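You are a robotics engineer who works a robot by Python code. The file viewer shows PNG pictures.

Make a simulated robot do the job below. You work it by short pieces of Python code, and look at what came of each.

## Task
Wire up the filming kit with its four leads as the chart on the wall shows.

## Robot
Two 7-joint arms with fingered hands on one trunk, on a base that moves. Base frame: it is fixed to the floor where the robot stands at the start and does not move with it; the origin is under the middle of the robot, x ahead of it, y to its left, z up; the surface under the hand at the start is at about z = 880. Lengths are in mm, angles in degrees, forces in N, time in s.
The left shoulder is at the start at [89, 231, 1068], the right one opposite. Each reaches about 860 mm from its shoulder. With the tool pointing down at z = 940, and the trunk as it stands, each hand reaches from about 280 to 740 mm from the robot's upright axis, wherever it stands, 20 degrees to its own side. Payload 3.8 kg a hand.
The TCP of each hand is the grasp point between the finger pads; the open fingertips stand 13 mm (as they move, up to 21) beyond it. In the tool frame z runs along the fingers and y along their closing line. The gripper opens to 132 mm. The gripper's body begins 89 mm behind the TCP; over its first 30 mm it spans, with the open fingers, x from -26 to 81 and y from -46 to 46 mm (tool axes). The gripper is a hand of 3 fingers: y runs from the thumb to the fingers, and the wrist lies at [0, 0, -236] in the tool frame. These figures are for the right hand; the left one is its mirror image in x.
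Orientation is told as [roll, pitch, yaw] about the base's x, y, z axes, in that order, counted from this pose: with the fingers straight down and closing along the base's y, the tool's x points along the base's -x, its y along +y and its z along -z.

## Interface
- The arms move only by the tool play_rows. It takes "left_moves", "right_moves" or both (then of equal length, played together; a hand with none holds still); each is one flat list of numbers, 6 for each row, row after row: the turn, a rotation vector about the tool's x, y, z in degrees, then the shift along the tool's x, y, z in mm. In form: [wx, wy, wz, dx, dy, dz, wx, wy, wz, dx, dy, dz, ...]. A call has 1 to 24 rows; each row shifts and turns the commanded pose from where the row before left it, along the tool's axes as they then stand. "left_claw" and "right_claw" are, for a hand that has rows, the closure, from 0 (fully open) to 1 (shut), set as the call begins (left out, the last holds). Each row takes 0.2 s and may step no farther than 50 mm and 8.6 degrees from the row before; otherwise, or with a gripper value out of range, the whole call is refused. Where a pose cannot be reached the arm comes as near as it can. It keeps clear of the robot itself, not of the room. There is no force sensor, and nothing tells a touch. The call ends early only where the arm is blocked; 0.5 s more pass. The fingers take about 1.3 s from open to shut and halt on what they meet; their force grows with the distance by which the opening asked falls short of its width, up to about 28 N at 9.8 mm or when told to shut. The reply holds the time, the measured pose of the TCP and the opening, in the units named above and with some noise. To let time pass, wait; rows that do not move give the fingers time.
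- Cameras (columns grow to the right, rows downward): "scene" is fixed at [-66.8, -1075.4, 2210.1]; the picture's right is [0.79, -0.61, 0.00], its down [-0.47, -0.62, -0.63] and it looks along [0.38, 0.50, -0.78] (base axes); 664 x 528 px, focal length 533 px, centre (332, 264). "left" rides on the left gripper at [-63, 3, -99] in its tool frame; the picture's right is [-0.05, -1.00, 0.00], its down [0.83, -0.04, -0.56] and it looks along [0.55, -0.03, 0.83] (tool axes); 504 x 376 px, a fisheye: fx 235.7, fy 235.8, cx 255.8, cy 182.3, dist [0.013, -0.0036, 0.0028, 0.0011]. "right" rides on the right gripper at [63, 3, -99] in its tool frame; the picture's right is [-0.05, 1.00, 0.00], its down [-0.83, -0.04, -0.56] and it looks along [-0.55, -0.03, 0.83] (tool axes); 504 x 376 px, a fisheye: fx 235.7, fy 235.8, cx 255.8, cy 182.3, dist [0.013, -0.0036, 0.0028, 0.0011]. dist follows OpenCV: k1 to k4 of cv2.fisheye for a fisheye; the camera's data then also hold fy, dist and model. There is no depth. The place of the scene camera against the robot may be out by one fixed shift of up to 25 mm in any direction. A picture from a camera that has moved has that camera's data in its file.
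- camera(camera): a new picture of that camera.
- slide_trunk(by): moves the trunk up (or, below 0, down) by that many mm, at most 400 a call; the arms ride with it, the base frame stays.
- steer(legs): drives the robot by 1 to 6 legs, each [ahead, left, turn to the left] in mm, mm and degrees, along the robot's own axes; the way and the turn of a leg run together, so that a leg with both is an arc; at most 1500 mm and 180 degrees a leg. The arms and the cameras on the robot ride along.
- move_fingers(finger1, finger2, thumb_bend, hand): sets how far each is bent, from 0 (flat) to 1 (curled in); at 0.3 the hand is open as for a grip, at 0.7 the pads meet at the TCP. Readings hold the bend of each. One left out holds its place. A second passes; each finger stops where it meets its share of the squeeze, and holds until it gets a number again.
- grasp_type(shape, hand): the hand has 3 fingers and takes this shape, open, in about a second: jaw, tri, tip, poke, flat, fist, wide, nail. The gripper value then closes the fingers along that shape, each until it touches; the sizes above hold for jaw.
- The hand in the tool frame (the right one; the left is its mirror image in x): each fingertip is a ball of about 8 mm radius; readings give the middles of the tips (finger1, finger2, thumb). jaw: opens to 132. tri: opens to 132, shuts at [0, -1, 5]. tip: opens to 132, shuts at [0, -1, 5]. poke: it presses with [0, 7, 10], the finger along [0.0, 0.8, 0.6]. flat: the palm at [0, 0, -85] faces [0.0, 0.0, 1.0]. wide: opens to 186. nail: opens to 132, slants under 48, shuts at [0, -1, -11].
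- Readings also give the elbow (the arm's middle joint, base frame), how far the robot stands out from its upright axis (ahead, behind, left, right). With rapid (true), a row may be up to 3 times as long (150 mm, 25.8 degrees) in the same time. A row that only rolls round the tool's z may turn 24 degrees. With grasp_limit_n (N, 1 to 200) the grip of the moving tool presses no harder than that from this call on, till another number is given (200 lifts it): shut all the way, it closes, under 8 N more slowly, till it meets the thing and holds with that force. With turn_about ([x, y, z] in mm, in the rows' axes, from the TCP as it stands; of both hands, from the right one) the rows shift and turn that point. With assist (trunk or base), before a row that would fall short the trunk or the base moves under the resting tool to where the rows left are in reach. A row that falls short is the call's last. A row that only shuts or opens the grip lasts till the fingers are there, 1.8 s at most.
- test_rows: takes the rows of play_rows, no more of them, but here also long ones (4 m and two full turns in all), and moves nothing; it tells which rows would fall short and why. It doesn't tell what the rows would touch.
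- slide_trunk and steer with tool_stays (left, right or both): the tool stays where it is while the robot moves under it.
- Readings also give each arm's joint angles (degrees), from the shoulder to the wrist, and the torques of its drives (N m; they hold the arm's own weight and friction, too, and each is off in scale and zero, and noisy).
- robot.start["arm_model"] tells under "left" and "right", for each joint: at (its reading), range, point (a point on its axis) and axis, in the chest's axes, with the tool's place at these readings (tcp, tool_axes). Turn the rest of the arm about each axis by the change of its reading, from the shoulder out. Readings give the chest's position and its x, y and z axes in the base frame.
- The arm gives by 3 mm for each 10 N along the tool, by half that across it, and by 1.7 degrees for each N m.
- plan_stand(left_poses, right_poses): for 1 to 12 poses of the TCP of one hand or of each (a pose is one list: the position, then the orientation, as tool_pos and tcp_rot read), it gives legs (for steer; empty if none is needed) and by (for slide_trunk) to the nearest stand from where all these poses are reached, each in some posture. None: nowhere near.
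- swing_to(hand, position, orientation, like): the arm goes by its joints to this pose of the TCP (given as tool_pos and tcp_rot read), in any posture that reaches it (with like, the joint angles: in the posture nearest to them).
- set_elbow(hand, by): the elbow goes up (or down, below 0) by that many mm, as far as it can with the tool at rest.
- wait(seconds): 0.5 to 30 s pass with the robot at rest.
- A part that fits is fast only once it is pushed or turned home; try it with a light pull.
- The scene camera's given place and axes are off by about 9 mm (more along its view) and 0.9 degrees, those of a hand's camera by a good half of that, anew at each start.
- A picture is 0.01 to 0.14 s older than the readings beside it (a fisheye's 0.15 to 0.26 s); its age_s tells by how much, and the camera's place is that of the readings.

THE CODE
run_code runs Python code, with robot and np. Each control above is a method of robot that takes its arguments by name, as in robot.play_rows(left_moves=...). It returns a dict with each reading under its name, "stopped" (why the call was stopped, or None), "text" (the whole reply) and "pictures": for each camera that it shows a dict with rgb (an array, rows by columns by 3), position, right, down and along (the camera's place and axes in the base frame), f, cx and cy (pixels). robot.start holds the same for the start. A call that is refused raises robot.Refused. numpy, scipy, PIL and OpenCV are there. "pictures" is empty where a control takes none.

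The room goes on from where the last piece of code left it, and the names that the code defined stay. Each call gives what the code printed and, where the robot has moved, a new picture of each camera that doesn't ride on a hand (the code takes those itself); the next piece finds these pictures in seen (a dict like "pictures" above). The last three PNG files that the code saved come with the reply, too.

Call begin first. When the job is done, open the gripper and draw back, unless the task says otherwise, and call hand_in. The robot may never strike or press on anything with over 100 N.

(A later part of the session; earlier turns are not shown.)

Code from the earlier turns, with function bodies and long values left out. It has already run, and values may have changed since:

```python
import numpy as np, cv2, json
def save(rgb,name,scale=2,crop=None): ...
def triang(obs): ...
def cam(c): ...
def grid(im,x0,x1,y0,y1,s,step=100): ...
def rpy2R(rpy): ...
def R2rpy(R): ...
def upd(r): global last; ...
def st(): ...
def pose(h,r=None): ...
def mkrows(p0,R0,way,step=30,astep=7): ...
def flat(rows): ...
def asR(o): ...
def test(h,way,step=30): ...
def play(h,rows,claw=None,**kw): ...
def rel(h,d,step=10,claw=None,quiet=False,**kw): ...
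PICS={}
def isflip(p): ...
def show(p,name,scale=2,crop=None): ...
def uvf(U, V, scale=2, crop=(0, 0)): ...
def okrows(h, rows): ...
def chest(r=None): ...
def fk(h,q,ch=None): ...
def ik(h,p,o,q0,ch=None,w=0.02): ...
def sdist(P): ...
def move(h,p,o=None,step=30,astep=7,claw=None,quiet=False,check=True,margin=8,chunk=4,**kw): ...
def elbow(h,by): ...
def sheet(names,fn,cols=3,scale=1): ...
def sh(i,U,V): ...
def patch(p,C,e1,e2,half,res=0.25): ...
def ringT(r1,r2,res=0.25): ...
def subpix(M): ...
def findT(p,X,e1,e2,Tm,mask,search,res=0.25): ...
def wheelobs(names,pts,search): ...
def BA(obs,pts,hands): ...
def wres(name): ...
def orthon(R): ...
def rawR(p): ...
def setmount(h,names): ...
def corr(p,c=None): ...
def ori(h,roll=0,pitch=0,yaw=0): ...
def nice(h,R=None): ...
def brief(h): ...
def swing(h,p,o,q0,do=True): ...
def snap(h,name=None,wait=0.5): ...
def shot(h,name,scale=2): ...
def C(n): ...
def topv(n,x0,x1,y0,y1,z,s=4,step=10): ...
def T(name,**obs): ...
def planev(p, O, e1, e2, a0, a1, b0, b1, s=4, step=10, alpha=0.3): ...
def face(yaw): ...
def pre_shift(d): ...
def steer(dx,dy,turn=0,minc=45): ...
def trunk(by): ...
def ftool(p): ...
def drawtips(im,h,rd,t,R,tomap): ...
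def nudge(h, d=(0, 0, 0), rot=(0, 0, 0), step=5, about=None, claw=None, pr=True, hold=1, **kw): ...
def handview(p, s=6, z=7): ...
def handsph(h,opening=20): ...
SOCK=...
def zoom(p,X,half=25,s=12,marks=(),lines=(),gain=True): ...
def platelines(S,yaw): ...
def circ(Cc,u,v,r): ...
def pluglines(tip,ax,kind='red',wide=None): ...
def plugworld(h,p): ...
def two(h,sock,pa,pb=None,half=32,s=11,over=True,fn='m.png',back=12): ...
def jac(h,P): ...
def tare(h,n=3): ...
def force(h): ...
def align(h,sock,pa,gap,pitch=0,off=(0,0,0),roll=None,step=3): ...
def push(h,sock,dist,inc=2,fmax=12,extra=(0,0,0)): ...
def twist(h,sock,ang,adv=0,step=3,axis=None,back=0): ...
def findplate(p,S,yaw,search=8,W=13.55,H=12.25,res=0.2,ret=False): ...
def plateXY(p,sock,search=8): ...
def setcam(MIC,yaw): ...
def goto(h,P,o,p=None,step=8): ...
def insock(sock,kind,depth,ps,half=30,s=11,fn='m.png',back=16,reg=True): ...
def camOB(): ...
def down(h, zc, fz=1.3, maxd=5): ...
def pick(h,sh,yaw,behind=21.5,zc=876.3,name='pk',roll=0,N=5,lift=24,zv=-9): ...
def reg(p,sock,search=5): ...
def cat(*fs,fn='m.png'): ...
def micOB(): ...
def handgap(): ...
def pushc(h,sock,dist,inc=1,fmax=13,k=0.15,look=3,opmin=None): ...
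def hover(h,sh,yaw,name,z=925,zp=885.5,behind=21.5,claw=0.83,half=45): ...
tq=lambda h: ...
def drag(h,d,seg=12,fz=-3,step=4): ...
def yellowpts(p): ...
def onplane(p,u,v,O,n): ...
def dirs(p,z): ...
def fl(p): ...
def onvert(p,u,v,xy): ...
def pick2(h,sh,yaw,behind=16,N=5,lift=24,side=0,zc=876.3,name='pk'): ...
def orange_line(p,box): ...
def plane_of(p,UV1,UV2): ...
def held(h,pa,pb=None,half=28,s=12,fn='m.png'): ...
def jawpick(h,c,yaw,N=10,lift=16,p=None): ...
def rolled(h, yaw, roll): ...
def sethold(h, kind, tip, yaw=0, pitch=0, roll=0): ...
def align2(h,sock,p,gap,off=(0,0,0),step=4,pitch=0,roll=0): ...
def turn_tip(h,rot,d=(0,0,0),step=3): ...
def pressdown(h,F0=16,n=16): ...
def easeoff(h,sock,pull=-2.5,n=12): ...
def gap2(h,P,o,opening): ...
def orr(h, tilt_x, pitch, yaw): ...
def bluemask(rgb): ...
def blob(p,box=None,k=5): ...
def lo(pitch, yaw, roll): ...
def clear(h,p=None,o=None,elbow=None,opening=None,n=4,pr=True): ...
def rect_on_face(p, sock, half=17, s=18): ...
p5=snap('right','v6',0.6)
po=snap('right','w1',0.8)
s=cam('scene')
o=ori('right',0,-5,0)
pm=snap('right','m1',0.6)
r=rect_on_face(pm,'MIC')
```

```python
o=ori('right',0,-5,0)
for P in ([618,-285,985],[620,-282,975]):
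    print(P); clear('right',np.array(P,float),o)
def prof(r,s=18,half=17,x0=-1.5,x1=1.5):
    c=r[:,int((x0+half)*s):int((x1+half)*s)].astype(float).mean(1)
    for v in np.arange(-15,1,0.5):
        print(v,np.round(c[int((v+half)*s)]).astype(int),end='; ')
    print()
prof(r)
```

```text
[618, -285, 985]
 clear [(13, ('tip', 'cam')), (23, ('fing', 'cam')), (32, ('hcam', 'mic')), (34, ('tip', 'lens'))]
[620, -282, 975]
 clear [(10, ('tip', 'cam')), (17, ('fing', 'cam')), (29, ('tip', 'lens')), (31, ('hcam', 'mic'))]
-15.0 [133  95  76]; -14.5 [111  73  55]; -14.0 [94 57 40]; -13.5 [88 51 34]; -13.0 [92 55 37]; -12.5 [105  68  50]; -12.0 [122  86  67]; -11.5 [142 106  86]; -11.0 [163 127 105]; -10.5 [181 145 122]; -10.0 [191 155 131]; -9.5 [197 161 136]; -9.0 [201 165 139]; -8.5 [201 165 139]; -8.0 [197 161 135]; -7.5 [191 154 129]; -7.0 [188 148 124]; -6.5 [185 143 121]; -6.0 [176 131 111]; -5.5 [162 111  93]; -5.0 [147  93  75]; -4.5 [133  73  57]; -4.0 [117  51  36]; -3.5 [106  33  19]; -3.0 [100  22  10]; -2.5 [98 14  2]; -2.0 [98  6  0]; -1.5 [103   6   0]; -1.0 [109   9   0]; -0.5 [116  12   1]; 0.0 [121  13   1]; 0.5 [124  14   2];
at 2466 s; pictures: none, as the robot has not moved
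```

```python
o=ori('right',0,-5,0)
move('right',[615,-295,1100],o,step=20)
move('right',[595,-310,1185],o,step=20)
move('right',[450,-400,1200],o)
steer(-50,-380)
```

```text
right pos [616.2, -295.2, 1098.1] ori [-0.1 -4.8 -0.1] open 59.0 q [131.0, 23.3, -84.3, 43.5, 108.3, -96.6, -41.0] elb [388.1, -500.1, 1269.9] t 2468.4
 clear [(91, ('fing', 'mic')), (92, ('tip', 'mic')), (95, ('fing', 'screen'))]
right pos [594.6, -310.2, 1184.9] ori [ 0.4 -5.1 -0.1] open 59.0 q [137.7, 24.7, -80.3, 38.7, 108.7, -105.7, -43.4] elb [366.6, -496.5, 1309.6] t 2469.9
 clear [(109, ('tip', 'mic')), (116, ('fing', 'mic')), (124, ('tip', 'screen'))]
right pos [450.7, -399.7, 1200.8] ori [ 0.  -5.3  0.4] open 59.0 q [141.3, 56.4, -77.0, 94.0, 121.6, -102.4, -17.5] elb [329.9, -666.1, 1347.5] t 2472.1
 clear [(123, ('tip', 'screen')), (131, ('tip', 'mic')), (132, ('fing', 'mic'))]
shift clearance [(140, ('tip', 'mic')), (101, ('tip', 'lamppanel'))]
base [-26.1, -703.9, 0.2]
left pos [326.0, -356.7, 1200.8] ori [  0.2  -8.  -14.9] open 59.1 q [137.4, 103.3, -73.4, 112.1, 122.5, -112.3, -58.6] elb [110.2, -173.3, 1274.3] t 2476.3
right pos [402.1, -776.7, 1200.7] ori [-0.  -5.2  0.4] open 59.0 q [141.2, 56.4, -77.0, 93.8, 121.6, -102.5, -17.6] elb [276.9, -1040.6, 1341.8] t 2476.3
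at 2476 s; pictures: scene
```

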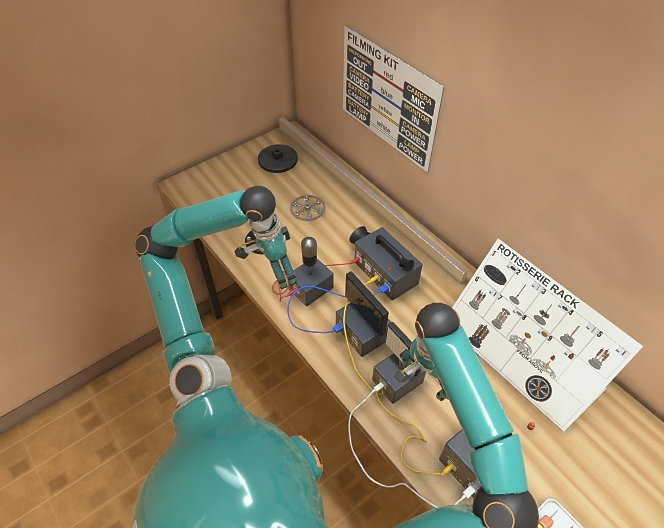

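```python
o=ori('right',0,-5,0)
for P in ([385,-900,1100],[385,-900,1000],[385,-900,970]):
    print(P); clear('right',np.array(P,float),o)
print(test('right',[([385,-910,1100],o),([385,-910,975],o)]))
```

```text
[385, -900, 1100]
 clear [(92, ('tip', 'bathandle')), (104, ('tip', 'battery')), (107, ('fing', 'bathandle')), (119, ('fing', 'battery'))]
[385, -900, 1000]
 clear [(19, ('tip', 'battery')), (29, ('fing', 'battery')), (64, ('tip', 'bathandle')), (68, ('fing', 'bathandle'))]
[385, -900, 970]
 clear [(18, ('tip', 'battery')), (19, ('fing', 'battery')), (66, ('tip', 'bathandle')), (68, ('fing', 'bathandle'))]
every row is in reach
right fingertips at the last pose, as now bent (base frame): [[373.0, -872.0, 969.0], [397.0, -872.0, 971.0], [385.0, -948.0, 971.0]]
at 2476 s; pictures: scene
```

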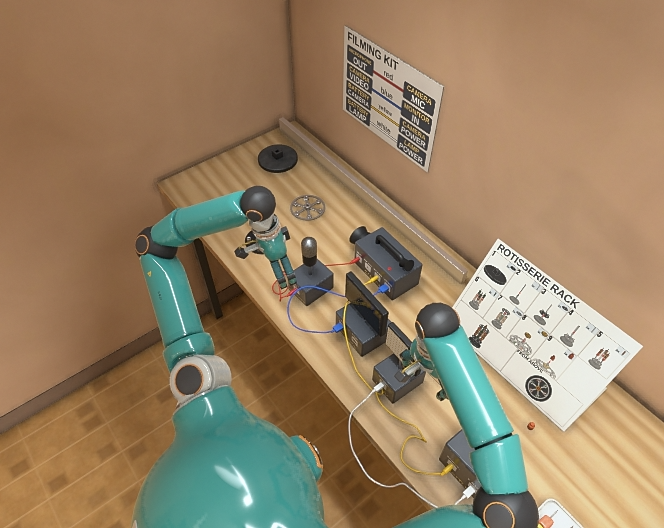

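```python
o=ori('right',0,-5,0)
move('right',[380,-892,1120],o,claw=0.1)
move('right',[380,-892,1020],o,step=20)
move('right',[380,-892,975],o,step=12)
pb=snap('right','b1',0.6)
save(pb['rgb'],'b1.png',2)
r=rect_on_face(pb,'BCAM'); save(r,'bcam_rect.png',1); prof(r)
```

```text
right pos [380.1, -890.8, 1119.4] ori [-0.3 -5.   0.1] open 118.0 q [131.8, 78.6, -77.7, 116.4, 117.7, -96.6, -21.4] elb [232.1, -1154.9, 1297.3] t 2477.8
 clear [(117, ('tip', 'bathandle')), (127, ('tip', 'battery')), (129, ('fing', 'bathandle'))]
right pos [379.5, -891.6, 1019.3] ori [ 0.3 -4.9  0. ] open 118.0 q [119.9, 79.5, -81.2, 125.8, 106.7, -85.0, -17.8] elb [237.8, -1165.0, 1260.2] t 2479.3
 clear [(44, ('tip', 'battery')), (54, ('fing', 'battery')), (81, ('tip', 'bathandle'))]
right pos [379.0, -891.2, 975.1] ori [ 0.  -5.2  0. ] open 118.0 q [115.9, 78.4, -84.9, 128.4, 100.2, -80.0, -15.6] elb [247.1, -1164.5, 1247.7] t 2480.5
 clear [(37, ('tip', 'battery')), (38, ('fing', 'battery')), (81, ('hbox', 'bathandle'))]
BCAM shift [-0.  -0.3] score 4.5 [ 425.2 -890.4  924.4]
BCAM tan elev 1.28
-15.0 [62 42  3]; -14.5 [61 40  1]; -14.0 [62 41  2]; -13.5 [63 41  3]; -13.0 [70 47  9]; -12.5 [89 65 28]; -12.0 [112  86  50]; -11.5 [138 111  75]; -11.0 [154 127  91]; -10.5 [166 138 103]; -10.0 [168 140 105]; -9.5 [165 137 102]; -9.0 [161 132  98]; -8.5 [155 127  91]; -8.0 [150 120  83]; -7.5 [147 117  76]; -7.0 [148 118  68]; -6.5 [153 121  63]; -6.0 [166 134  60]; -5.5 [180 148  59]; -5.0 [198 166  60]; -4.5 [219 187  64]; -4.0 [234 202  68]; -3.5 [247 215  68]; -3.0 [249 218  65]; -2.5 [251 220  62]; -2.0 [253 222  61]; -1.5 [253 223  62]; -1.0 [253 224  63]; -0.5 [253 224  64]; 0.0 [253 225  65]; 0.5 [253 226  66];
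at 2481 s; pictures: scene, b1.png, bcam_rect.png
```

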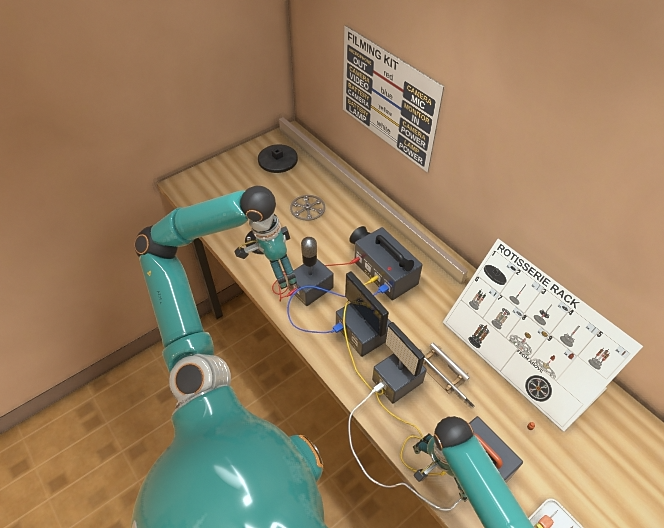

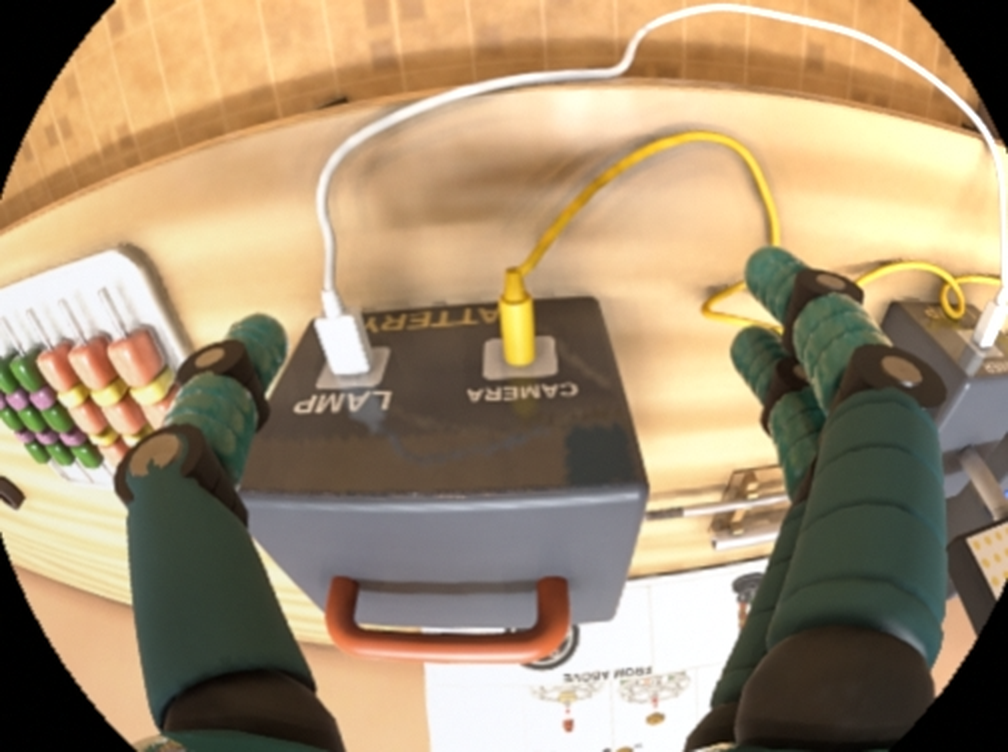

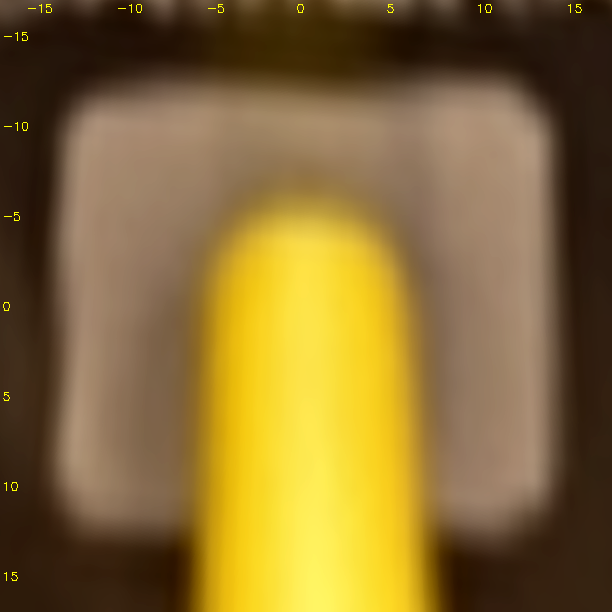

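```python
o=ori('right',0,-5,0)
move('right',[380,-950,978],o,step=15)
pb2=snap('right','b2',0.6)
save(pb2['rgb'],'b2.png',2)
r=rect_on_face(pb2,'BLAMP'); save(r,'blamp_rect.png',1); prof(r,x0=-3,x1=3)
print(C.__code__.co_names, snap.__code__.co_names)
for k,v in list(globals().items()):
    if isinstance(v,dict) and 'rgb' in v and 'position' in v and np.array(v['position'])[0]>520 and np.array(v['position'])[2]<1100:
        print(k,np.round(v['position']))
```

```text
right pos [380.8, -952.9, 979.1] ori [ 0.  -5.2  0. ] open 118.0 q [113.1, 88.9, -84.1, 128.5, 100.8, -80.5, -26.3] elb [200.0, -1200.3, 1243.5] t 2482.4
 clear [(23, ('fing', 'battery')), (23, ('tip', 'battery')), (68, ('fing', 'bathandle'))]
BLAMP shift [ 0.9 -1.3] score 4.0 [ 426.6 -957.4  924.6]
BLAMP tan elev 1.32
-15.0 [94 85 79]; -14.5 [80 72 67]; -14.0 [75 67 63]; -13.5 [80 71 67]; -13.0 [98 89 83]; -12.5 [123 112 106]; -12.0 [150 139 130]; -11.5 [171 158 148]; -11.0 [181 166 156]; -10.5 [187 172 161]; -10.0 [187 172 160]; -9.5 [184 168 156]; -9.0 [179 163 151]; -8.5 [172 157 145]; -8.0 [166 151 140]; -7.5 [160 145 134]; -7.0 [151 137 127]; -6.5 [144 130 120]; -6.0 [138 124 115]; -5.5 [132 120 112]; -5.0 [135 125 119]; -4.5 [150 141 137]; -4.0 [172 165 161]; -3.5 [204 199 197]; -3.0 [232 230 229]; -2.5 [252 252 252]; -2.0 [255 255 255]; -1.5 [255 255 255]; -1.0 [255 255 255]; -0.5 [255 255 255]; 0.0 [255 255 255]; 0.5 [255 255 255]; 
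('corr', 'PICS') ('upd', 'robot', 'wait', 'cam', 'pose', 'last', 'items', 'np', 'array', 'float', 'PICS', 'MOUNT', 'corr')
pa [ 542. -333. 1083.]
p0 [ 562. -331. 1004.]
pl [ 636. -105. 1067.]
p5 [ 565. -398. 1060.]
at 2483 s; pictures: scene, b2.png, blamp_rect.png
```

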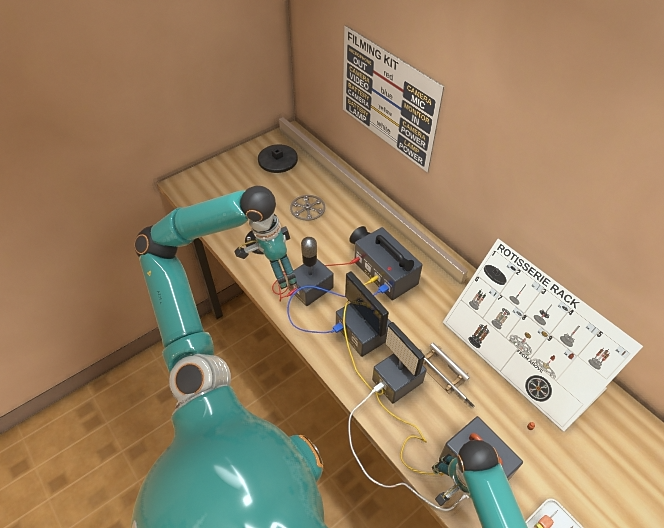

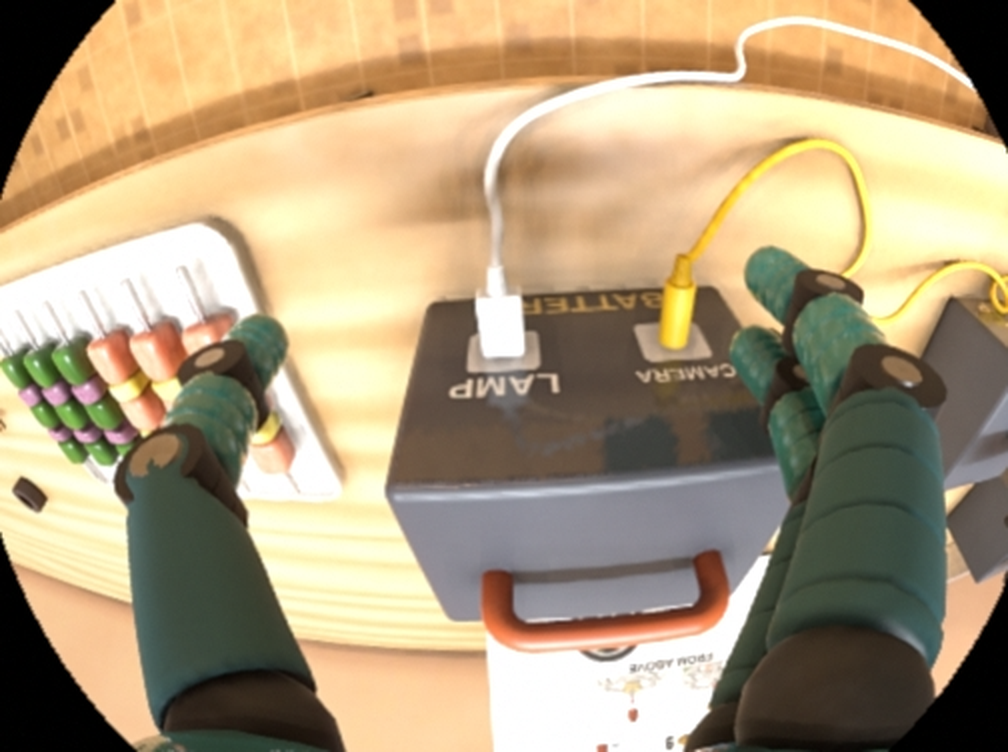

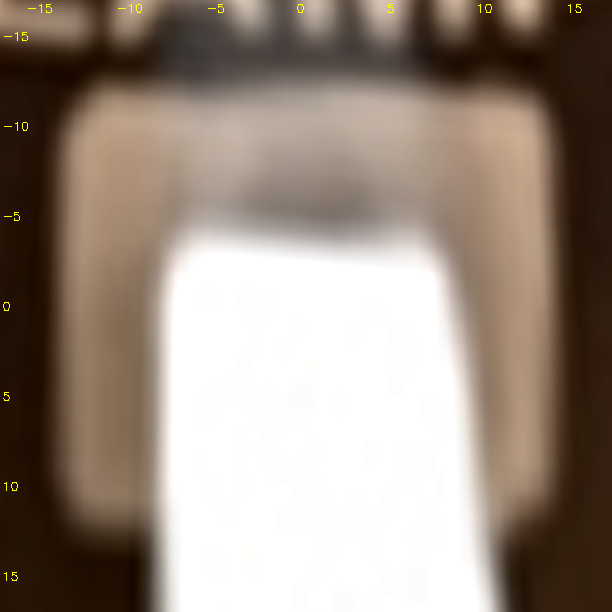

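```python
ks=list(PICS.keys())[-25:]
for k in ks:
    print(k,np.round(C(k)['position']))
r=rect_on_face(p5,'POWER'); prof(r); save(r,'pw.png',1)
r=rect_on_face(pm,'POWER'); prof(r)
r=rect_on_face(p5,'VIDEO'); prof(r,x0=-3,x1=3); save(r,'vd.png',1)
r=rect_on_face(po,'OUT'); prof(r)
r=rect_on_face(pb2,'BCAM'); prof(r)
```

```text
y18 [ 560. -332. 1001.]
y19 [ 563. -330. 1003.]
y20 [ 671. -150. 1041.]
y21 [ 688. -161. 1025.]
y22 [ 562. -331. 1004.]
y23 [ 562. -330. 1004.]
y24 [ 568. -332. 1005.]
y25 [ 567. -333. 1004.]
y26 [ 636. -105. 1067.]
y27 [ 563. -335. 1003.]
y28 [ 563. -335. 1003.]
y29 [ 564. -334. 1003.]
y30 [ 564. -335. 1004.]
y31 [ 564. -335. 1004.]
v1 [ 564. -398. 1049.]
v2 [ 571. -398. 1025.]
v3 [ 571. -398. 1025.]
v4 [ 572. -398. 1025.]
v5 [ 571. -398. 1025.]
v6 [ 565. -398. 1060.]
v7 [ 373. -427. 1059.]
v8 [ 377. -424. 1026.]
v9 [ 377. -425. 1026.]
v10 [ 380. -423. 1025.]
v11 [ 380. -423. 1025.]
POWER shift [-6. -6.] score 0.5 [ 651.8 -349.5  923.8]
POWER tan elev 1.58
-15.0 [20 11  2]; -14.5 [20 11  2]; -14.0 [25 14  3]; -13.5 [30 18  6]; -13.0 [35 23 10]; -12.5 [43 30 14]; -12.0 [48 33 17]; -11.5 [58 41 22]; -11.0 [66 48 27]; -10.5 [75 56 34]; -10.0 [85 66 40]; -9.5 [91 71 45]; -9.0 [98 78 50]; -8.5 [101  80  53]; -8.0 [99 78 52]; -7.5 [91 71 45]; -7.0 [78 59 35]; -6.5 [63 46 25]; -6.0 [53 37 17]; -5.5 [43 28 11]; -5.0 [36 22  6]; -4.5 [32 18  5]; -4.0 [29 17  4]; -3.5 [28 16  5]; -3.0 [28 17  5]; -2.5 [29 17  6]; -2.0 [30 17  6]; -1.5 [34 21  8]; -1.0 [42 28 14]; -0.5 [52 38 22]; 0.0 [65 50 31]; 0.5 [76 60 38]; 
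POWER shift [-0.2 -1.2] score 2.4 [ 648.4 -357.9  923.8]
POWER tan elev 1.85
-15.0 [106 105  62]; -14.5 [119 114  68]; -14.0 [132 124  77]; -13.5 [144 133  85]; -13.0 [155 141  92]; -12.5 [161 144  96]; -12.0 [161 144  97]; -11.5 [161 142  98]; -11.0 [161 141  99]; -10.5 [158 138  99]; -10.0 [156 134  98]; -9.5 [152 131  95]; -9.0 [149 127  93]; -8.5 [148 124  89]; -8.0 [148 123  83]; -7.5 [148 122  77]; -7.0 [151 124  72]; -6.5 [159 130  67]; -6.0 [170 139  65]; -5.5 [183 149  65]; -5.0 [195 159  64]; -4.5 [207 168  60]; -4.0 [213 172  56]; -3.5 [217 175  52]; -3.0 [221 178  46]; -2.5 [224 179  41]; -2.0 [224 178  37]; -1.5 [223 176  32]; -1.0 [222 175  27]; -0.5 [221 173  24]; 0.0 [218 171  21]; 0.5 [217 169  18]; 
VIDEO shift [ 0.6 -1.9] score 3.5 [ 647.6 -402.9  923.8]
VIDEO tan elev 1.64
-15.0 [23 19 34]; -14.5 [ 9  6 23]; -14.0 [ 5  3 21]; -13.5 [11  7 26]; -13.0 [34 28 46]; -12.5 [65 58 75]; -12.0 [ 98  89 102]; -11.5 [121 110 121]; -11.0 [130 117 127]; -10.5 [132 118 127]; -10.0 [125 111 119]; -9.5 [116 102 110]; -9.0 [110  96 104]; -8.5 [101  89  98]; -8.0 [93 82 92]; -7.5 [87 78 87]; -7.0 [79 70 81]; -6.5 [74 66 77]; -6.0 [67 60 73]; -5.5 [61 56 70]; -5.0 [56 53 71]; -4.5 [48 48 72]; -4.0 [43 46 75]; -3.5 [33 42 80]; -3.0 [24 38 83]; -2.5 [17 35 89]; -2.0 [12 36 98]; -1.5 [ 13  39 106]; -1.0 [ 13  43 116]; -0.5 [ 13  45 122]; 0.0 [ 14  48 127]; 0.5 [ 15  50 132]; 
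OUT shift [ 0.7 -1.1] score 4.7 [ 427.7 -247.9  923.8]
OUT tan elev 1.18
-15.0 [79 36 26]; -14.5 [60 16  8]; -14.0 [51  8  1]; -13.5 [55 11  3]; -13.0 [67 24 15]; -12.5 [89 47 35]; -12.0 [110  68  54]; -11.5 [128  86  72]; -11.0 [135  93  77]; -10.5 [138  97  81]; -10.0 [137  96  79]; -9.5 [134  92  76]; -9.0 [130  89  73]; -8.5 [126  84  68]; -8.0 [123  80  64]; -7.5 [123  75  59]; -7.0 [126  70  55]; -6.5 [136  65  51]; -6.0 [148  62  49]; -5.5 [165  61  49]; -5.0 [185  60  49]; -4.5 [201  59  51]; -4.0 [217  59  51]; -3.5 [225  58  52]; -3.0 [234  58  52]; -2.5 [237  58  52]; -2.0 [240  58  52]; -1.5 [242  59  53]; -1.0 [242  59  53]; -0.5 [243  60  53]; 0.0 [243  60  54]; 0.5 [244  60  54]; 
BCAM shift [ 1.1 -0.8] score 3.6 [ 425.6 -891.2  924.4]
BCAM tan elev 1.33
-15.0 [58 37 12]; -14.5 [56 34  8]; -14.0 [59 36  9]; -13.5 [63 40 11]; -13.0 [74 49 19]; -12.5 [98 73 41]; -12.0 [125  98  65]; -11.5 [153 124  91]; -11.0 [169 139 106]; -10.5 [177 147 112]; -10.0 [182 151 116]; -9.5 [178 148 113]; -9.0 [174 143 108]; -8.5 [170 138 104]; -8.0 [167 135  97]; -7.5 [163 130  87]; -7.0 [162 129  80]; -6.5 [170 135  72]; -6.0 [182 145  70]; -5.5 [198 160  70]; -5.0 [218 178  70]; -4.5 [232 192  71]; -4.0 [246 208  72]; -3.5 [252 217  70]; -3.0 [254 223  68]; -2.5 [255 228  66]; -2.0 [255 228  64]; -1.5 [255 229  61]; -1.0 [255 230  59]; -0.5 [255 229  57]; 0.0 [255 228  55]; 0.5 [255 227  51];
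at 2483 s; pictures: pw.png, vd.png
```

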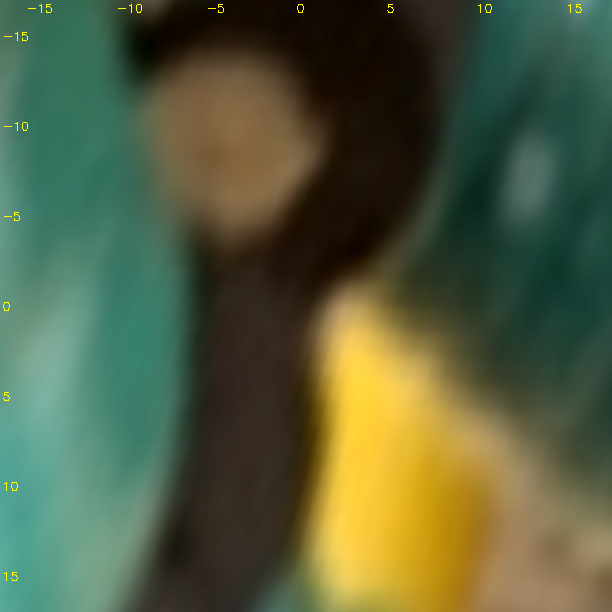

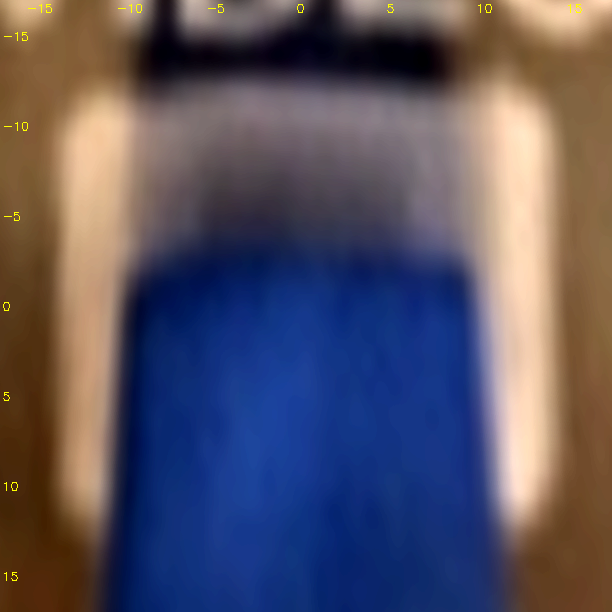

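```python
print(PICS['v3'].keys() if isinstance(PICS['v3'],dict) else type(PICS['v3']))
for k in ['y27','y31','v1','v2','v3','v5','v8','v9','v11','b1']:
    d=PICS[k]
    print(k,{kk:(np.round(vv,2).tolist() if hasattr(vv,'shape') or isinstance(vv,(list,float)) else vv) for kk,vv in d.items() if kk not in('rgb','right','down','f','cx','cy','fy','dist','model')})
save(np.hstack([C('v3')['rgb'],C('v9')['rgb']]),'old.png',1)
```

```text
.0], 'robot x, y, heading': [47.7, -385.8, 0.2], 'stands out': [625.0, 280.0, 579.0, 321.0], 'chest position': [70.4, -385.4, 1135.3], 'chest axes': [[0.9467, 0.0037, -0.3221], [-0.0039, 1.0, 0.0], [0.3221, 0.0012, 0.9467]]}, 'raw': {'position': array([ 563.5, -397.7, 1030.7]), 'right': array([0.1, 1. , 0. ]), 'down': array([ 0.8, -0.1,  0.6]), 'along': array([ 0.5, -0. , -0.8])}}
v5 {'position': [563.8, -397.3, 1030.7], 'along': [0.55, -0.03, -0.83], 'age_s': 0.22, 'tool': (array([ 625. , -400.8,  930. ]), array([[-1.,  0., -0.],
       [ 0.,  1.,  0.],
       [ 0.,  0., -1.]])), 'hand': 'right', 'rd': {'stopped': None, 't': 2405.3, 'left_tool_pos': [471.1, -59.6, 1189.4], 'left_tcp_rot': [0.1, 10.0, 145.1], 'left_opening': 59.1, 'left_shape': 'nail', 'left_bend': [0.54, 0.54, 0.42], 'left_fingertips': [[-12.2, 36.5, -3.2], [12.0, 38.1, -2.5], [0.2, -38.7, -3.5]], 'left_joint angles': [135.0, 95.3, -79.4, 102.3, 118.8, -104.4, -83.3], 'left_joint torques': [8.4, -2.14, 5.28, -2.63, 0.03, 0.22, 0.01], 'left_elbow': [224.4, 122.3, 1285.5], 'right_tool_pos': [625.0, -400.8, 930.0], 'right_tcp_rot': [0.4, 0.4, -0.5], 'right_opening': 30.7, 'right_shape': 'jaw', 'right_bend': [0.61, 0.61, 0.61], 'right_fingertips': [[11.3, 23.5, 5.3], [-12.3, 22.6, 4.9], [-0.1, -23.4, 4.7]], 'right_joint angles': [118.2, 32.6, -93.7, 65.4, 109.1, -79.6, -34.5],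 'right_joint torques': [18.06, 5.67, 5.56, -1.17, 0.01, -0.03, 0.08], 'right_elbow': [437.4, -630.8, 1211.1], 'trunk travel left (down, up)': [-431.0, 51.0], 'robot x, y, heading': [47.7, -385.8, 0.2], 'stands out': [626.0, 280.0, 579.0, 320.0], 'chest position': [69.7, -385.6, 1136.8], 'chest axes': [[0.9467, 0.0037, -0.3221], [-0.0039, 1.0, 0.0], [0.3221, 0.0013, 0.9467]]}, 'raw': {'position': array([ 563.8, -397.3, 1030.7]), 'right': array([0.1, 1. , 0. ]), 'down': array([ 0.8, -0.1,  0.6]), 'along': array([ 0.6, -0. , -0.8])}}
v8 {'position': [369.6, -423.7, 1030.8], 'along': [0.55, -0.05, -0.83], 'age_s': 0.22, 'tool': (array([ 431.4, -429.5,  931.1]), array([[-1.,  0., -0.],
       [ 0.,  1., -0.],
       [ 0., -0., -1.]])), 'hand': 'right', 'rd': {'stopped': None, 't': 2429.8, 'left_tool_pos': [328.5, -40.2, 1199.7], 'left_tcp_rot': [-0.2, 8.0, 165.2], 'left_opening': 59.1, 'left_shape': 'nail', 'left_bend': [0.54, 0.54, 0.42], 'left_fingertips': [[-12.2, 36.5, -3.2], [12.0, 38.1, -2.5], [0.2, -38.7, -3.5]], 'left_joint angles': [138.2, 103.4, -75.8, 112.5, 122.2, -111.2, -59.1], 'left_joint torques': [6.12, -3.46, 4.7, -2.9, -0.02, 0.18, 0.01], 'left_elbow': [107.8, 139.0, 1276.9], 'right_tool_pos': [431.4, -429.5, 931.1], 'right_tcp_rot': [-0.1, 0.2, -1.4], 'right_opening': 25.9, 'right_shape': 'jaw', 'right_bend': [0.62, 0.62, 0.62], 'right_fingertips': [[12.4, 21.2, 4.9], [-12.1, 20.6, 5.7], [-0.4, -21.4, 3.9]], 'right_joint angles': [120.6, 46.9, -94.5, 103.0, 105.0, -73.5, -10.8], 'right_joint torques': [14.88, 3.95, 6.06, -0.99, 0.03, -0.03, 0.08], 'right_elbow': [343.3, -701.7, 1248.1], 'trunk travel left (down, up)': [-433.0, 49.0], 'robot x, y, heading': [-16.9, -388.2, -0.0], 'stands out': [496.0, 280.0, 597.0, 383.0], 'chest position': [-0.8, -385.3,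 1137.3], 'chest axes': [[0.9486, 0.0037, -0.3164], [-0.0039, 1.0, 0.0], [0.3164, 0.0012, 0.9486]]}, 'raw': {'position': array([ 369.6, -423.7, 1030.8]), 'right': array([ 0.1,  1. , -0. ]), 'down': array([ 0.8, -0.1,  0.6]), 'along': array([ 0.6, -0. , -0.8])}}
v9 {'position': [369.6, -423.8, 1030.7], 'along': [0.55, -0.05, -0.83], 'age_s': 0.24, 'tool': (array([ 431.4, -429.6,  931.1]), array([[-1.,  0., -0.],
       [ 0.,  1., -0.],
       [ 0., -0., -1.]])), 'hand': 'right', 'rd': {'stopped': None, 't': 2433.2, 'left_tool_pos': [328.5, -40.2, 1199.7], 'left_tcp_rot': [-0.2, 8.0, 165.2], 'left_opening': 59.1, 'left_shape': 'nail', 'left_bend': [0.54, 0.54, 0.42], 'left_fingertips': [[-12.2, 36.5, -3.2], [12.0, 38.1, -2.5], [0.2, -38.7, -3.5]], 'left_joint angles': [138.2, 103.4, -75.8, 112.5, 122.2, -111.2, -59.1], 'left_joint torques': [6.09, -3.52, 4.65, -2.92, -0.02, 0.19, 0.01], 'left_elbow': [107.8, 139.0, 1276.9], 'right_tool_pos': [431.4, -429.6, 931.1], 'right_tcp_rot': [-0.1, 0.2, -1.4], 'right_opening': 11.1, 'right_shape': 'jaw', 'right_bend': [0.7, 0.66, 0.65], 'right_fingertips': [[11.9, 9.7, 4.8], [-11.8, 15.7, 5.0], [0.1, -16.4, 3.5]], 'right_joint angles': [120.6, 46.9, -94.5, 103.0, 105.0, -73.5, -10.8], 'right_joint torques': [15.11, 4.19, 6.38, -0.87, -0.05, 0.0, 0.07], 'right_elbow': [343.3, -701.7, 1248.1], 'trunk travel left (down, up)': [-433.0, 49.0], 'robot x, y, heading': [-16.9, -388.2, -0.0], 'stands out': [496.0, 280.0, 597.0, 384.0], 'chest position': [-0.8, -385.3, 1137.3], 'chest axes': [[0.9486, 0.0037, -0.3164], [-0.0039, 1.0, 0.0], [0.3164, 0.0012, 0.9486]]}, 'raw': {'position': array([ 369.6, -423.8, 1030.7]), 'right': array([ 0.1,  1. , -0. ]), 'down': array([ 0.8, -0.1,  0.6]), 'along': array([ 0.6, -0. , -0.8])}}
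v11 {'position': [372.5, -423.4, 1031.1], 'along': [0.55, -0.05, -0.83], 'age_s': 0.22, 'tool': (array([ 434.2, -427.8,  930.8]), array([[-1.,  0., -0.],
       [ 0.,  1., -0.],
       [ 0., -0., -1.]])), 'hand': 'right', 'rd': {'stopped': None, 't': 2441.3, 'left_tool_pos': [328.8, -41.2, 1200.1], 'left_tcp_rot': [-0.2, 8.0, 165.2], 'left_opening': 59.1, 'left_shape': 'nail', 'left_bend': [0.54, 0.54, 0.42], 'left_fingertips': [[-12.2, 36.5, -3.2], [12.0, 38.1, -2.5], [0.2, -38.7, -3.5]], 'left_joint angles': [138.2, 103.4, -75.8, 112.5, 122.2, -111.2, -59.1], 'left_joint torques': [6.18, -3.52, 4.68, -2.98, -0.03, 0.18, 0.01], 'left_elbow': [107.8, 139.0, 1276.9], 'right_tool_pos': [434.2, -427.8, 930.8], 'right_tcp_rot': [-0.2, 0.2, -1.3], 'right_opening': 28.5, 'right_shape': 'jaw', 'right_bend': [0.62, 0.61, 0.62], 'right_fingertips': [[11.6, 21.5, 5.6], [-12.9, 22.1, 5.4], [-0.1, -23.1, 4.1]], 'right_joint angles': [120.4, 46.8, -94.3, 102.7, 104.9, -73.8, -11.0], 'right_joint torques': [15.16, 3.96, 5.8, -1.05, 0.0, -0.04, 0.1], 'right_elbow': [343.4, -705.0, 1243.1], 'trunk travel left (down, up)': [-433.0, 49.0], 'robot x, y, heading': [-16.9, -388.2, -0.0], 'stands out': [497.0, 280.0, 597.0, 383.0], 'chest position': [-1.1, -386.2, 1138.5], 'chest axes': [[0.9486, 0.0037, -0.3164], [-0.0039, 1.0, 0.0], [0.3164, 0.0012, 0.9486]]}, 'raw': {'position': array([ 372.5, -423.4, 1031.1]), 'right': array([ 0.1,  1. , -0. ]), 'down': array([ 0.8, -0.1,  0.6]), 'along': array([ 0.6, -0. , -0.8])}}
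b1 {'position': [308.8, -887.7, 1069.6], 'along': [0.63, -0.03, -0.78], 'age_s': 0.22, 'tool': (array([ 378.9, -891.3,  975.3]), array([[-1. ,  0. ,  0.1],
       [ 0. ,  1. ,  0. ],
       [-0.1,  0. , -1. ]])), 'hand': 'right', 'rd': {'stopped': None, 't': 2481.1, 'left_tool_pos': [325.8, -357.4, 1199.4], 'left_tcp_rot': [-0.2, 8.0, 165.2], 'left_opening': 59.1, 'left_shape': 'nail', 'left_bend': [0.54, 0.54, 0.42], 'left_fingertips': [[-12.2, 36.5, -3.2], [12.0, 38.1, -2.5], [0.2, -38.7, -3.5]], 'left_joint angles': [134.6, 103.2, -71.1, 112.3, 122.3, -112.1, -58.6], 'left_joint torques': [6.09, -2.79, 4.64, -2.87, -0.04, 0.19, 0.0], 'left_elbow': [108.6, -176.7, 1275.1], 'right_tool_pos': [378.9, -891.3, 975.3], 'right_tcp_rot': [0.0, -5.2, 0.0], 'right_opening': 118.0, 'right_shape': 'jaw', 'right_bend': [0.34, 0.34, 0.34], 'right_fingertips': [[12.1, 67.9, 5.1], [-11.6, 66.9, 5.2], [0.1, -69.2, 3.7]], 'right_joint angles': [115.9, 78.4, -84.9, 128.4, 100.2, -80.0, -15.6], 'right_joint torques': [11.28, 3.17, 5.3, -0.94, -0.07, 0.0, 0.05], 'right_elbow': [248.5, -1166.9, 1248.6], 'trunk travel left (down, up)': [-431.0, 51.0], 'robot x, y, heading': [-26.1, -704.0, 0.2], 'stands out': [431.0, 280.0, 597.0, 537.0], 'chest position': [-3.8, -700.6, 1136.2], 'chest axes': [[0.9471, 0.0031, -0.3209], [-0.0033, 1.0, 0.0], [0.3209, 0.0011, 0.9471]]}, 'raw': {'position': array([ 308.8, -887.7, 1069.6]), 'right': array([0.1, 1. , 0. ]), 'down': array([ 0.8, -0. ,  0.6]), 'along': array([ 0.6, -0. , -0.8])}}
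at 2483 s; pictures: old.png
```

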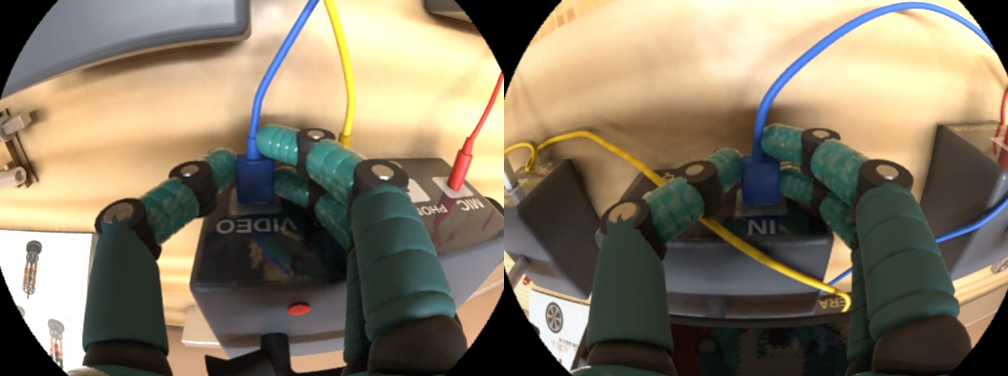

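```python
SOCK['BCAM']=(np.array([425.3,-890.6,924.4]),0.5)
SOCK['BLAMP']=(np.array([426.2,-957.0,924.6]),0.5)
o=ori('right',0,-3,0.5)
move('right',[385,-891,985],o,step=15,claw=0.76)
move('right',[399,-890.8,962],o,step=8,margin=-3)
p=snap('right','b3',0.6)
print(plateXY(p,'BCAM'))
save(p['rgb'],'b3.png',2)
```

```text
right pos [384.9, -889.9, 984.9] ori [ 0.  -2.8  0.3] open 47.7 q [116.0, 76.9, -83.9, 124.4, 103.6, -82.1, -18.5] elb [254.9, -1159.8, 1247.2] t 2484.4
 clear [(18, ('tip', 'battery')), (22, ('fing', 'battery')), (66, ('tip', 'bathandle'))]
right pos [398.9, -890.0, 960.7] ori [ 0.1 -2.8  0.7] open 32.8 q [112.9, 75.3, -85.0, 122.3, 100.4, -80.0, -20.2] elb [261.9, -1159.3, 1237.6] t 2485.8
 clear [(5, ('fing', 'battery')), (5, ('tip', 'battery')), (53, ('hbox', 'bathandle'))]
BCAM shift [-0.1  0.5] score 4.4 [ 424.9 -890.5  924.4]
[ 424.9 -890.5  924.4]
at 2486 s; pictures: scene, b3.png
```

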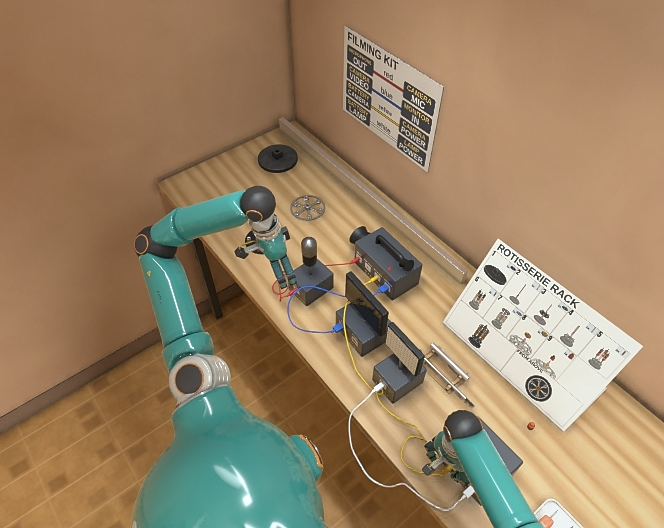

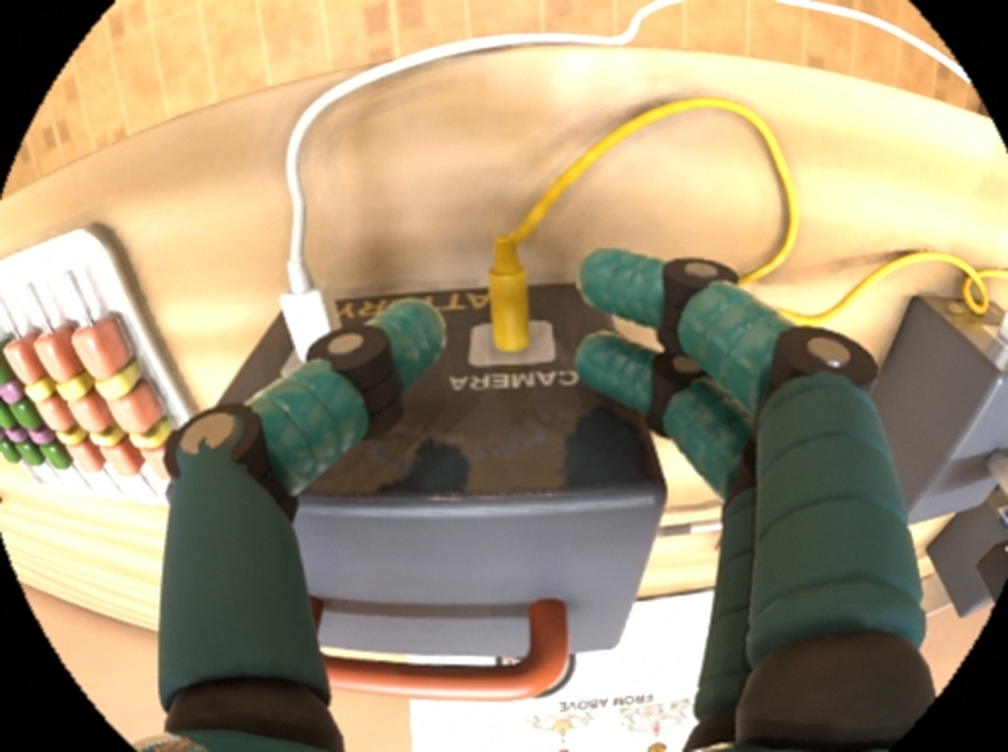

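```python
move('right',[401.5,-890.7,940],o,step=6,margin=-5)
goto('right',np.array([401.8,-890.7,930.6]),o)
brief('right')
p=snap('right','b4',0.6)
tare('right')
nudge('right',claw=1.0,hold=4,grasp_limit_n=5)
p2=snap('right','b5',0.6)
print(force('right'))
save(np.hstack([p['rgb'],p2['rgb']]),'b45.png',1.5)
```

```text
right pos [401.3, -889.8, 940.3] ori [ 0.  -3.   0.3] open 32.8 q [113.8, 75.0, -88.3, 122.7, 98.3, -77.4, -19.1] elb [266.0, -1160.5, 1229.2] t 2487.6
 clear [(2, ('tip', 'battery')), (3, ('fing', 'battery')), (36, ('hbox', 'bathandle'))]
right pos [401.6, -891.5, 930.6] ori [-0.1 -3.   0.3] open 32.8 q [112.5, 74.8, -88.8, 122.9, 96.9, -76.5, -19.0] elb [265.0, -1156.4, 1222.6] t 2489.0
right [401.5, -891.5, 930.7] [-0.1 -3.   0.4] op 5.5 tq [11.56, 3.84, 5.82, -0.53, -0.11, -0.1, 0.02] tips [[12.1, 9.3, 5.7], [-12.2, 11.9, 5.2], [-0.3, -12.8, 3.6]]
[ 0.1 -0.3  0.5]
at 2494 s; pictures: scene, b45.png
```

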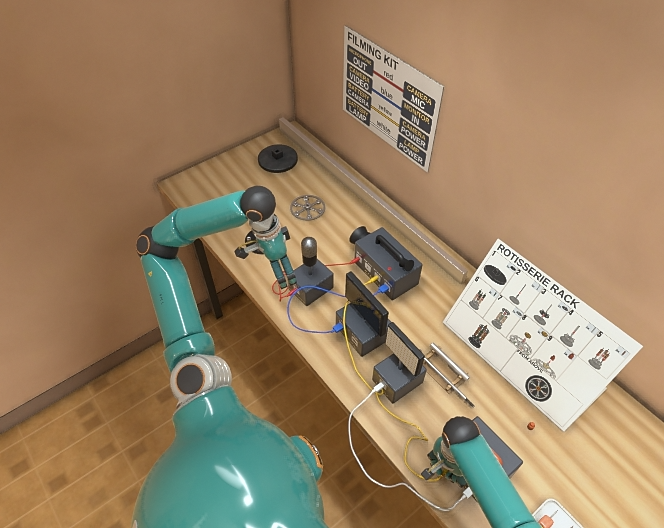

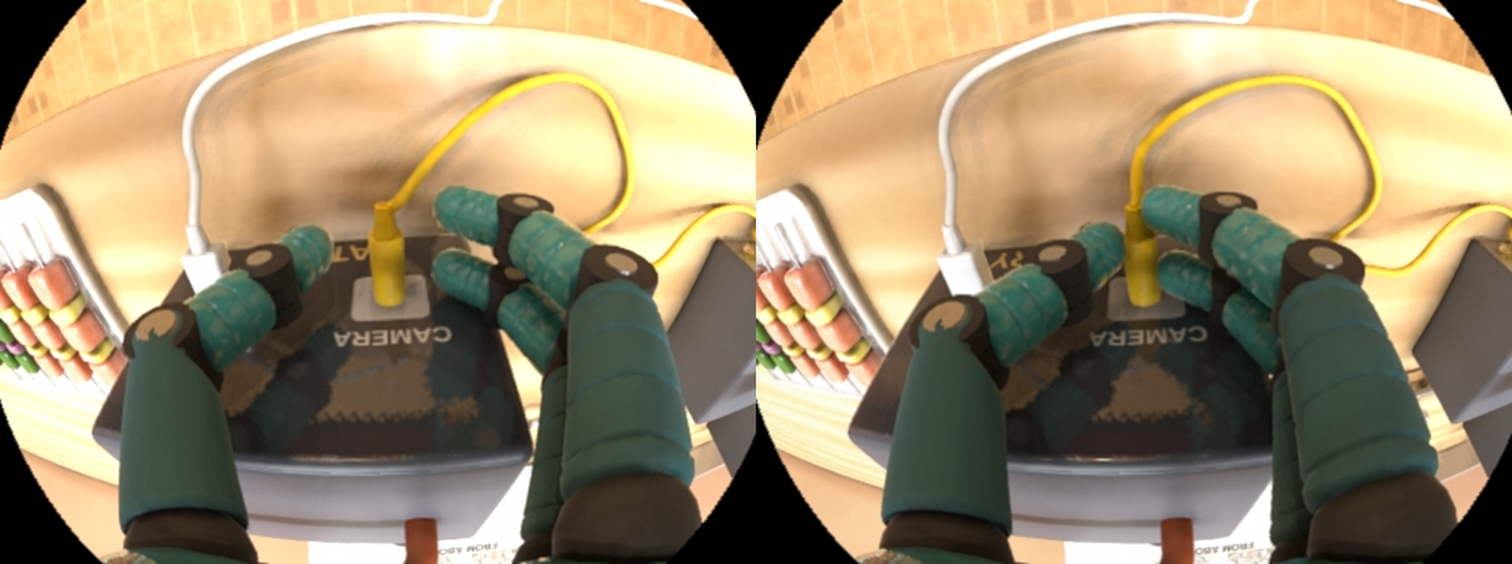

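```python
nudge('right',claw=1.0,hold=3,grasp_limit_n=14)
tare('right')
pushc('right','BCAM',4.5,inc=1.1,fmax=9)
p3=snap('right','b6',0.6)
print(force('right'))
r2=rect_on_face(p2,'BCAM');r3=rect_on_face(p3,'BCAM')
save(np.hstack([r2,r3]),'b56.png',1)
prof(r2);prof(r3)
```

```text
right [401.5, -891.5, 930.7] [-0.1 -3.   0.4] op 5.0 tq [12.2, 3.37, 5.78, -0.27, -0.15, 0.02, 0.08] tips [[11.8, 8.2, 6.1], [-12.2, 11.9, 5.2], [-0.7, -11.6, 4.0]]
s 1.1 moved 0.1 F [ 2.3  0.5 -1. ] op 5.0
s 2.2 moved 0.3 F [ 4.2 -0.1 -0.2] op 5.0
s 3.3 moved 0.6 F [ 6.6 -0.5 -0.1] op 5.0
BCAM shift [-0.3  0.3] score 3.5 [ 425.  -890.3  924.4]
s 4.4 moved 1.0 F [ 7.1  0.1 -0.9] op 5.0
s 5.5 moved 1.2 F [ 9.4  0.5 -1.3] op 5.0
[ 9.6  0.4 -1.5]
BCAM shift [-0.3 -0.2] score 4.0 [ 425.4 -890.3  924.4]
BCAM tan elev 1.17
BCAM shift [-0.3  0.4] score 3.5 [ 425.  -890.3  924.4]
BCAM tan elev 1.20
-15.0 [67 47 16]; -14.5 [67 47 16]; -14.0 [66 46 14]; -13.5 [64 44 13]; -13.0 [67 47 16]; -12.5 [77 58 28]; -12.0 [104  84  55]; -11.5 [132 111  84]; -11.0 [147 126  98]; -10.5 [152 130 102]; -10.0 [148 126  98]; -9.5 [145 122  95]; -9.0 [141 119  92]; -8.5 [137 116  89]; -8.0 [133 112  86]; -7.5 [128 108  81]; -7.0 [126 105  73]; -6.5 [128 105  65]; -6.0 [145 116  60]; -5.5 [175 140  63]; -5.0 [208 169  68]; -4.5 [238 194  70]; -4.0 [248 203  65]; -3.5 [251 207  60]; -3.0 [252 207  56]; -2.5 [252 206  54]; -2.0 [251 205  53]; -1.5 [250 203  53]; -1.0 [250 203  53]; -0.5 [249 202  52]; 0.0 [247 199  50]; 0.5 [245 197  48]; 
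-15.0 [73 52 19]; -14.5 [74 53 20]; -14.0 [75 53 20]; -13.5 [72 51 17]; -13.0 [73 52 19]; -12.5 [89 67 35]; -12.0 [117  94  63]; -11.5 [143 119  90]; -11.0 [159 135 106]; -10.5 [162 138 110]; -10.0 [160 136 108]; -9.5 [154 131 104]; -9.0 [150 125 100]; -8.5 [146 122  97]; -8.0 [140 117  93]; -7.5 [136 113  89]; -7.0 [130 108  81]; -6.5 [131 107  70]; -6.0 [140 113  61]; -5.5 [171 139  64]; -5.0 [208 170  68]; -4.5 [230 188  67]; -4.0 [246 200  62]; -3.5 [250 204  57]; -3.0 [251 204  54]; -2.5 [251 204  52]; -2.0 [250 205  53]; -1.5 [250 205  54]; -1.0 [250 205  54]; -0.5 [249 204  54]; 0.0 [249 203  54]; 0.5 [248 201  53];
at 2500 s; pictures: scene, b56.png
```

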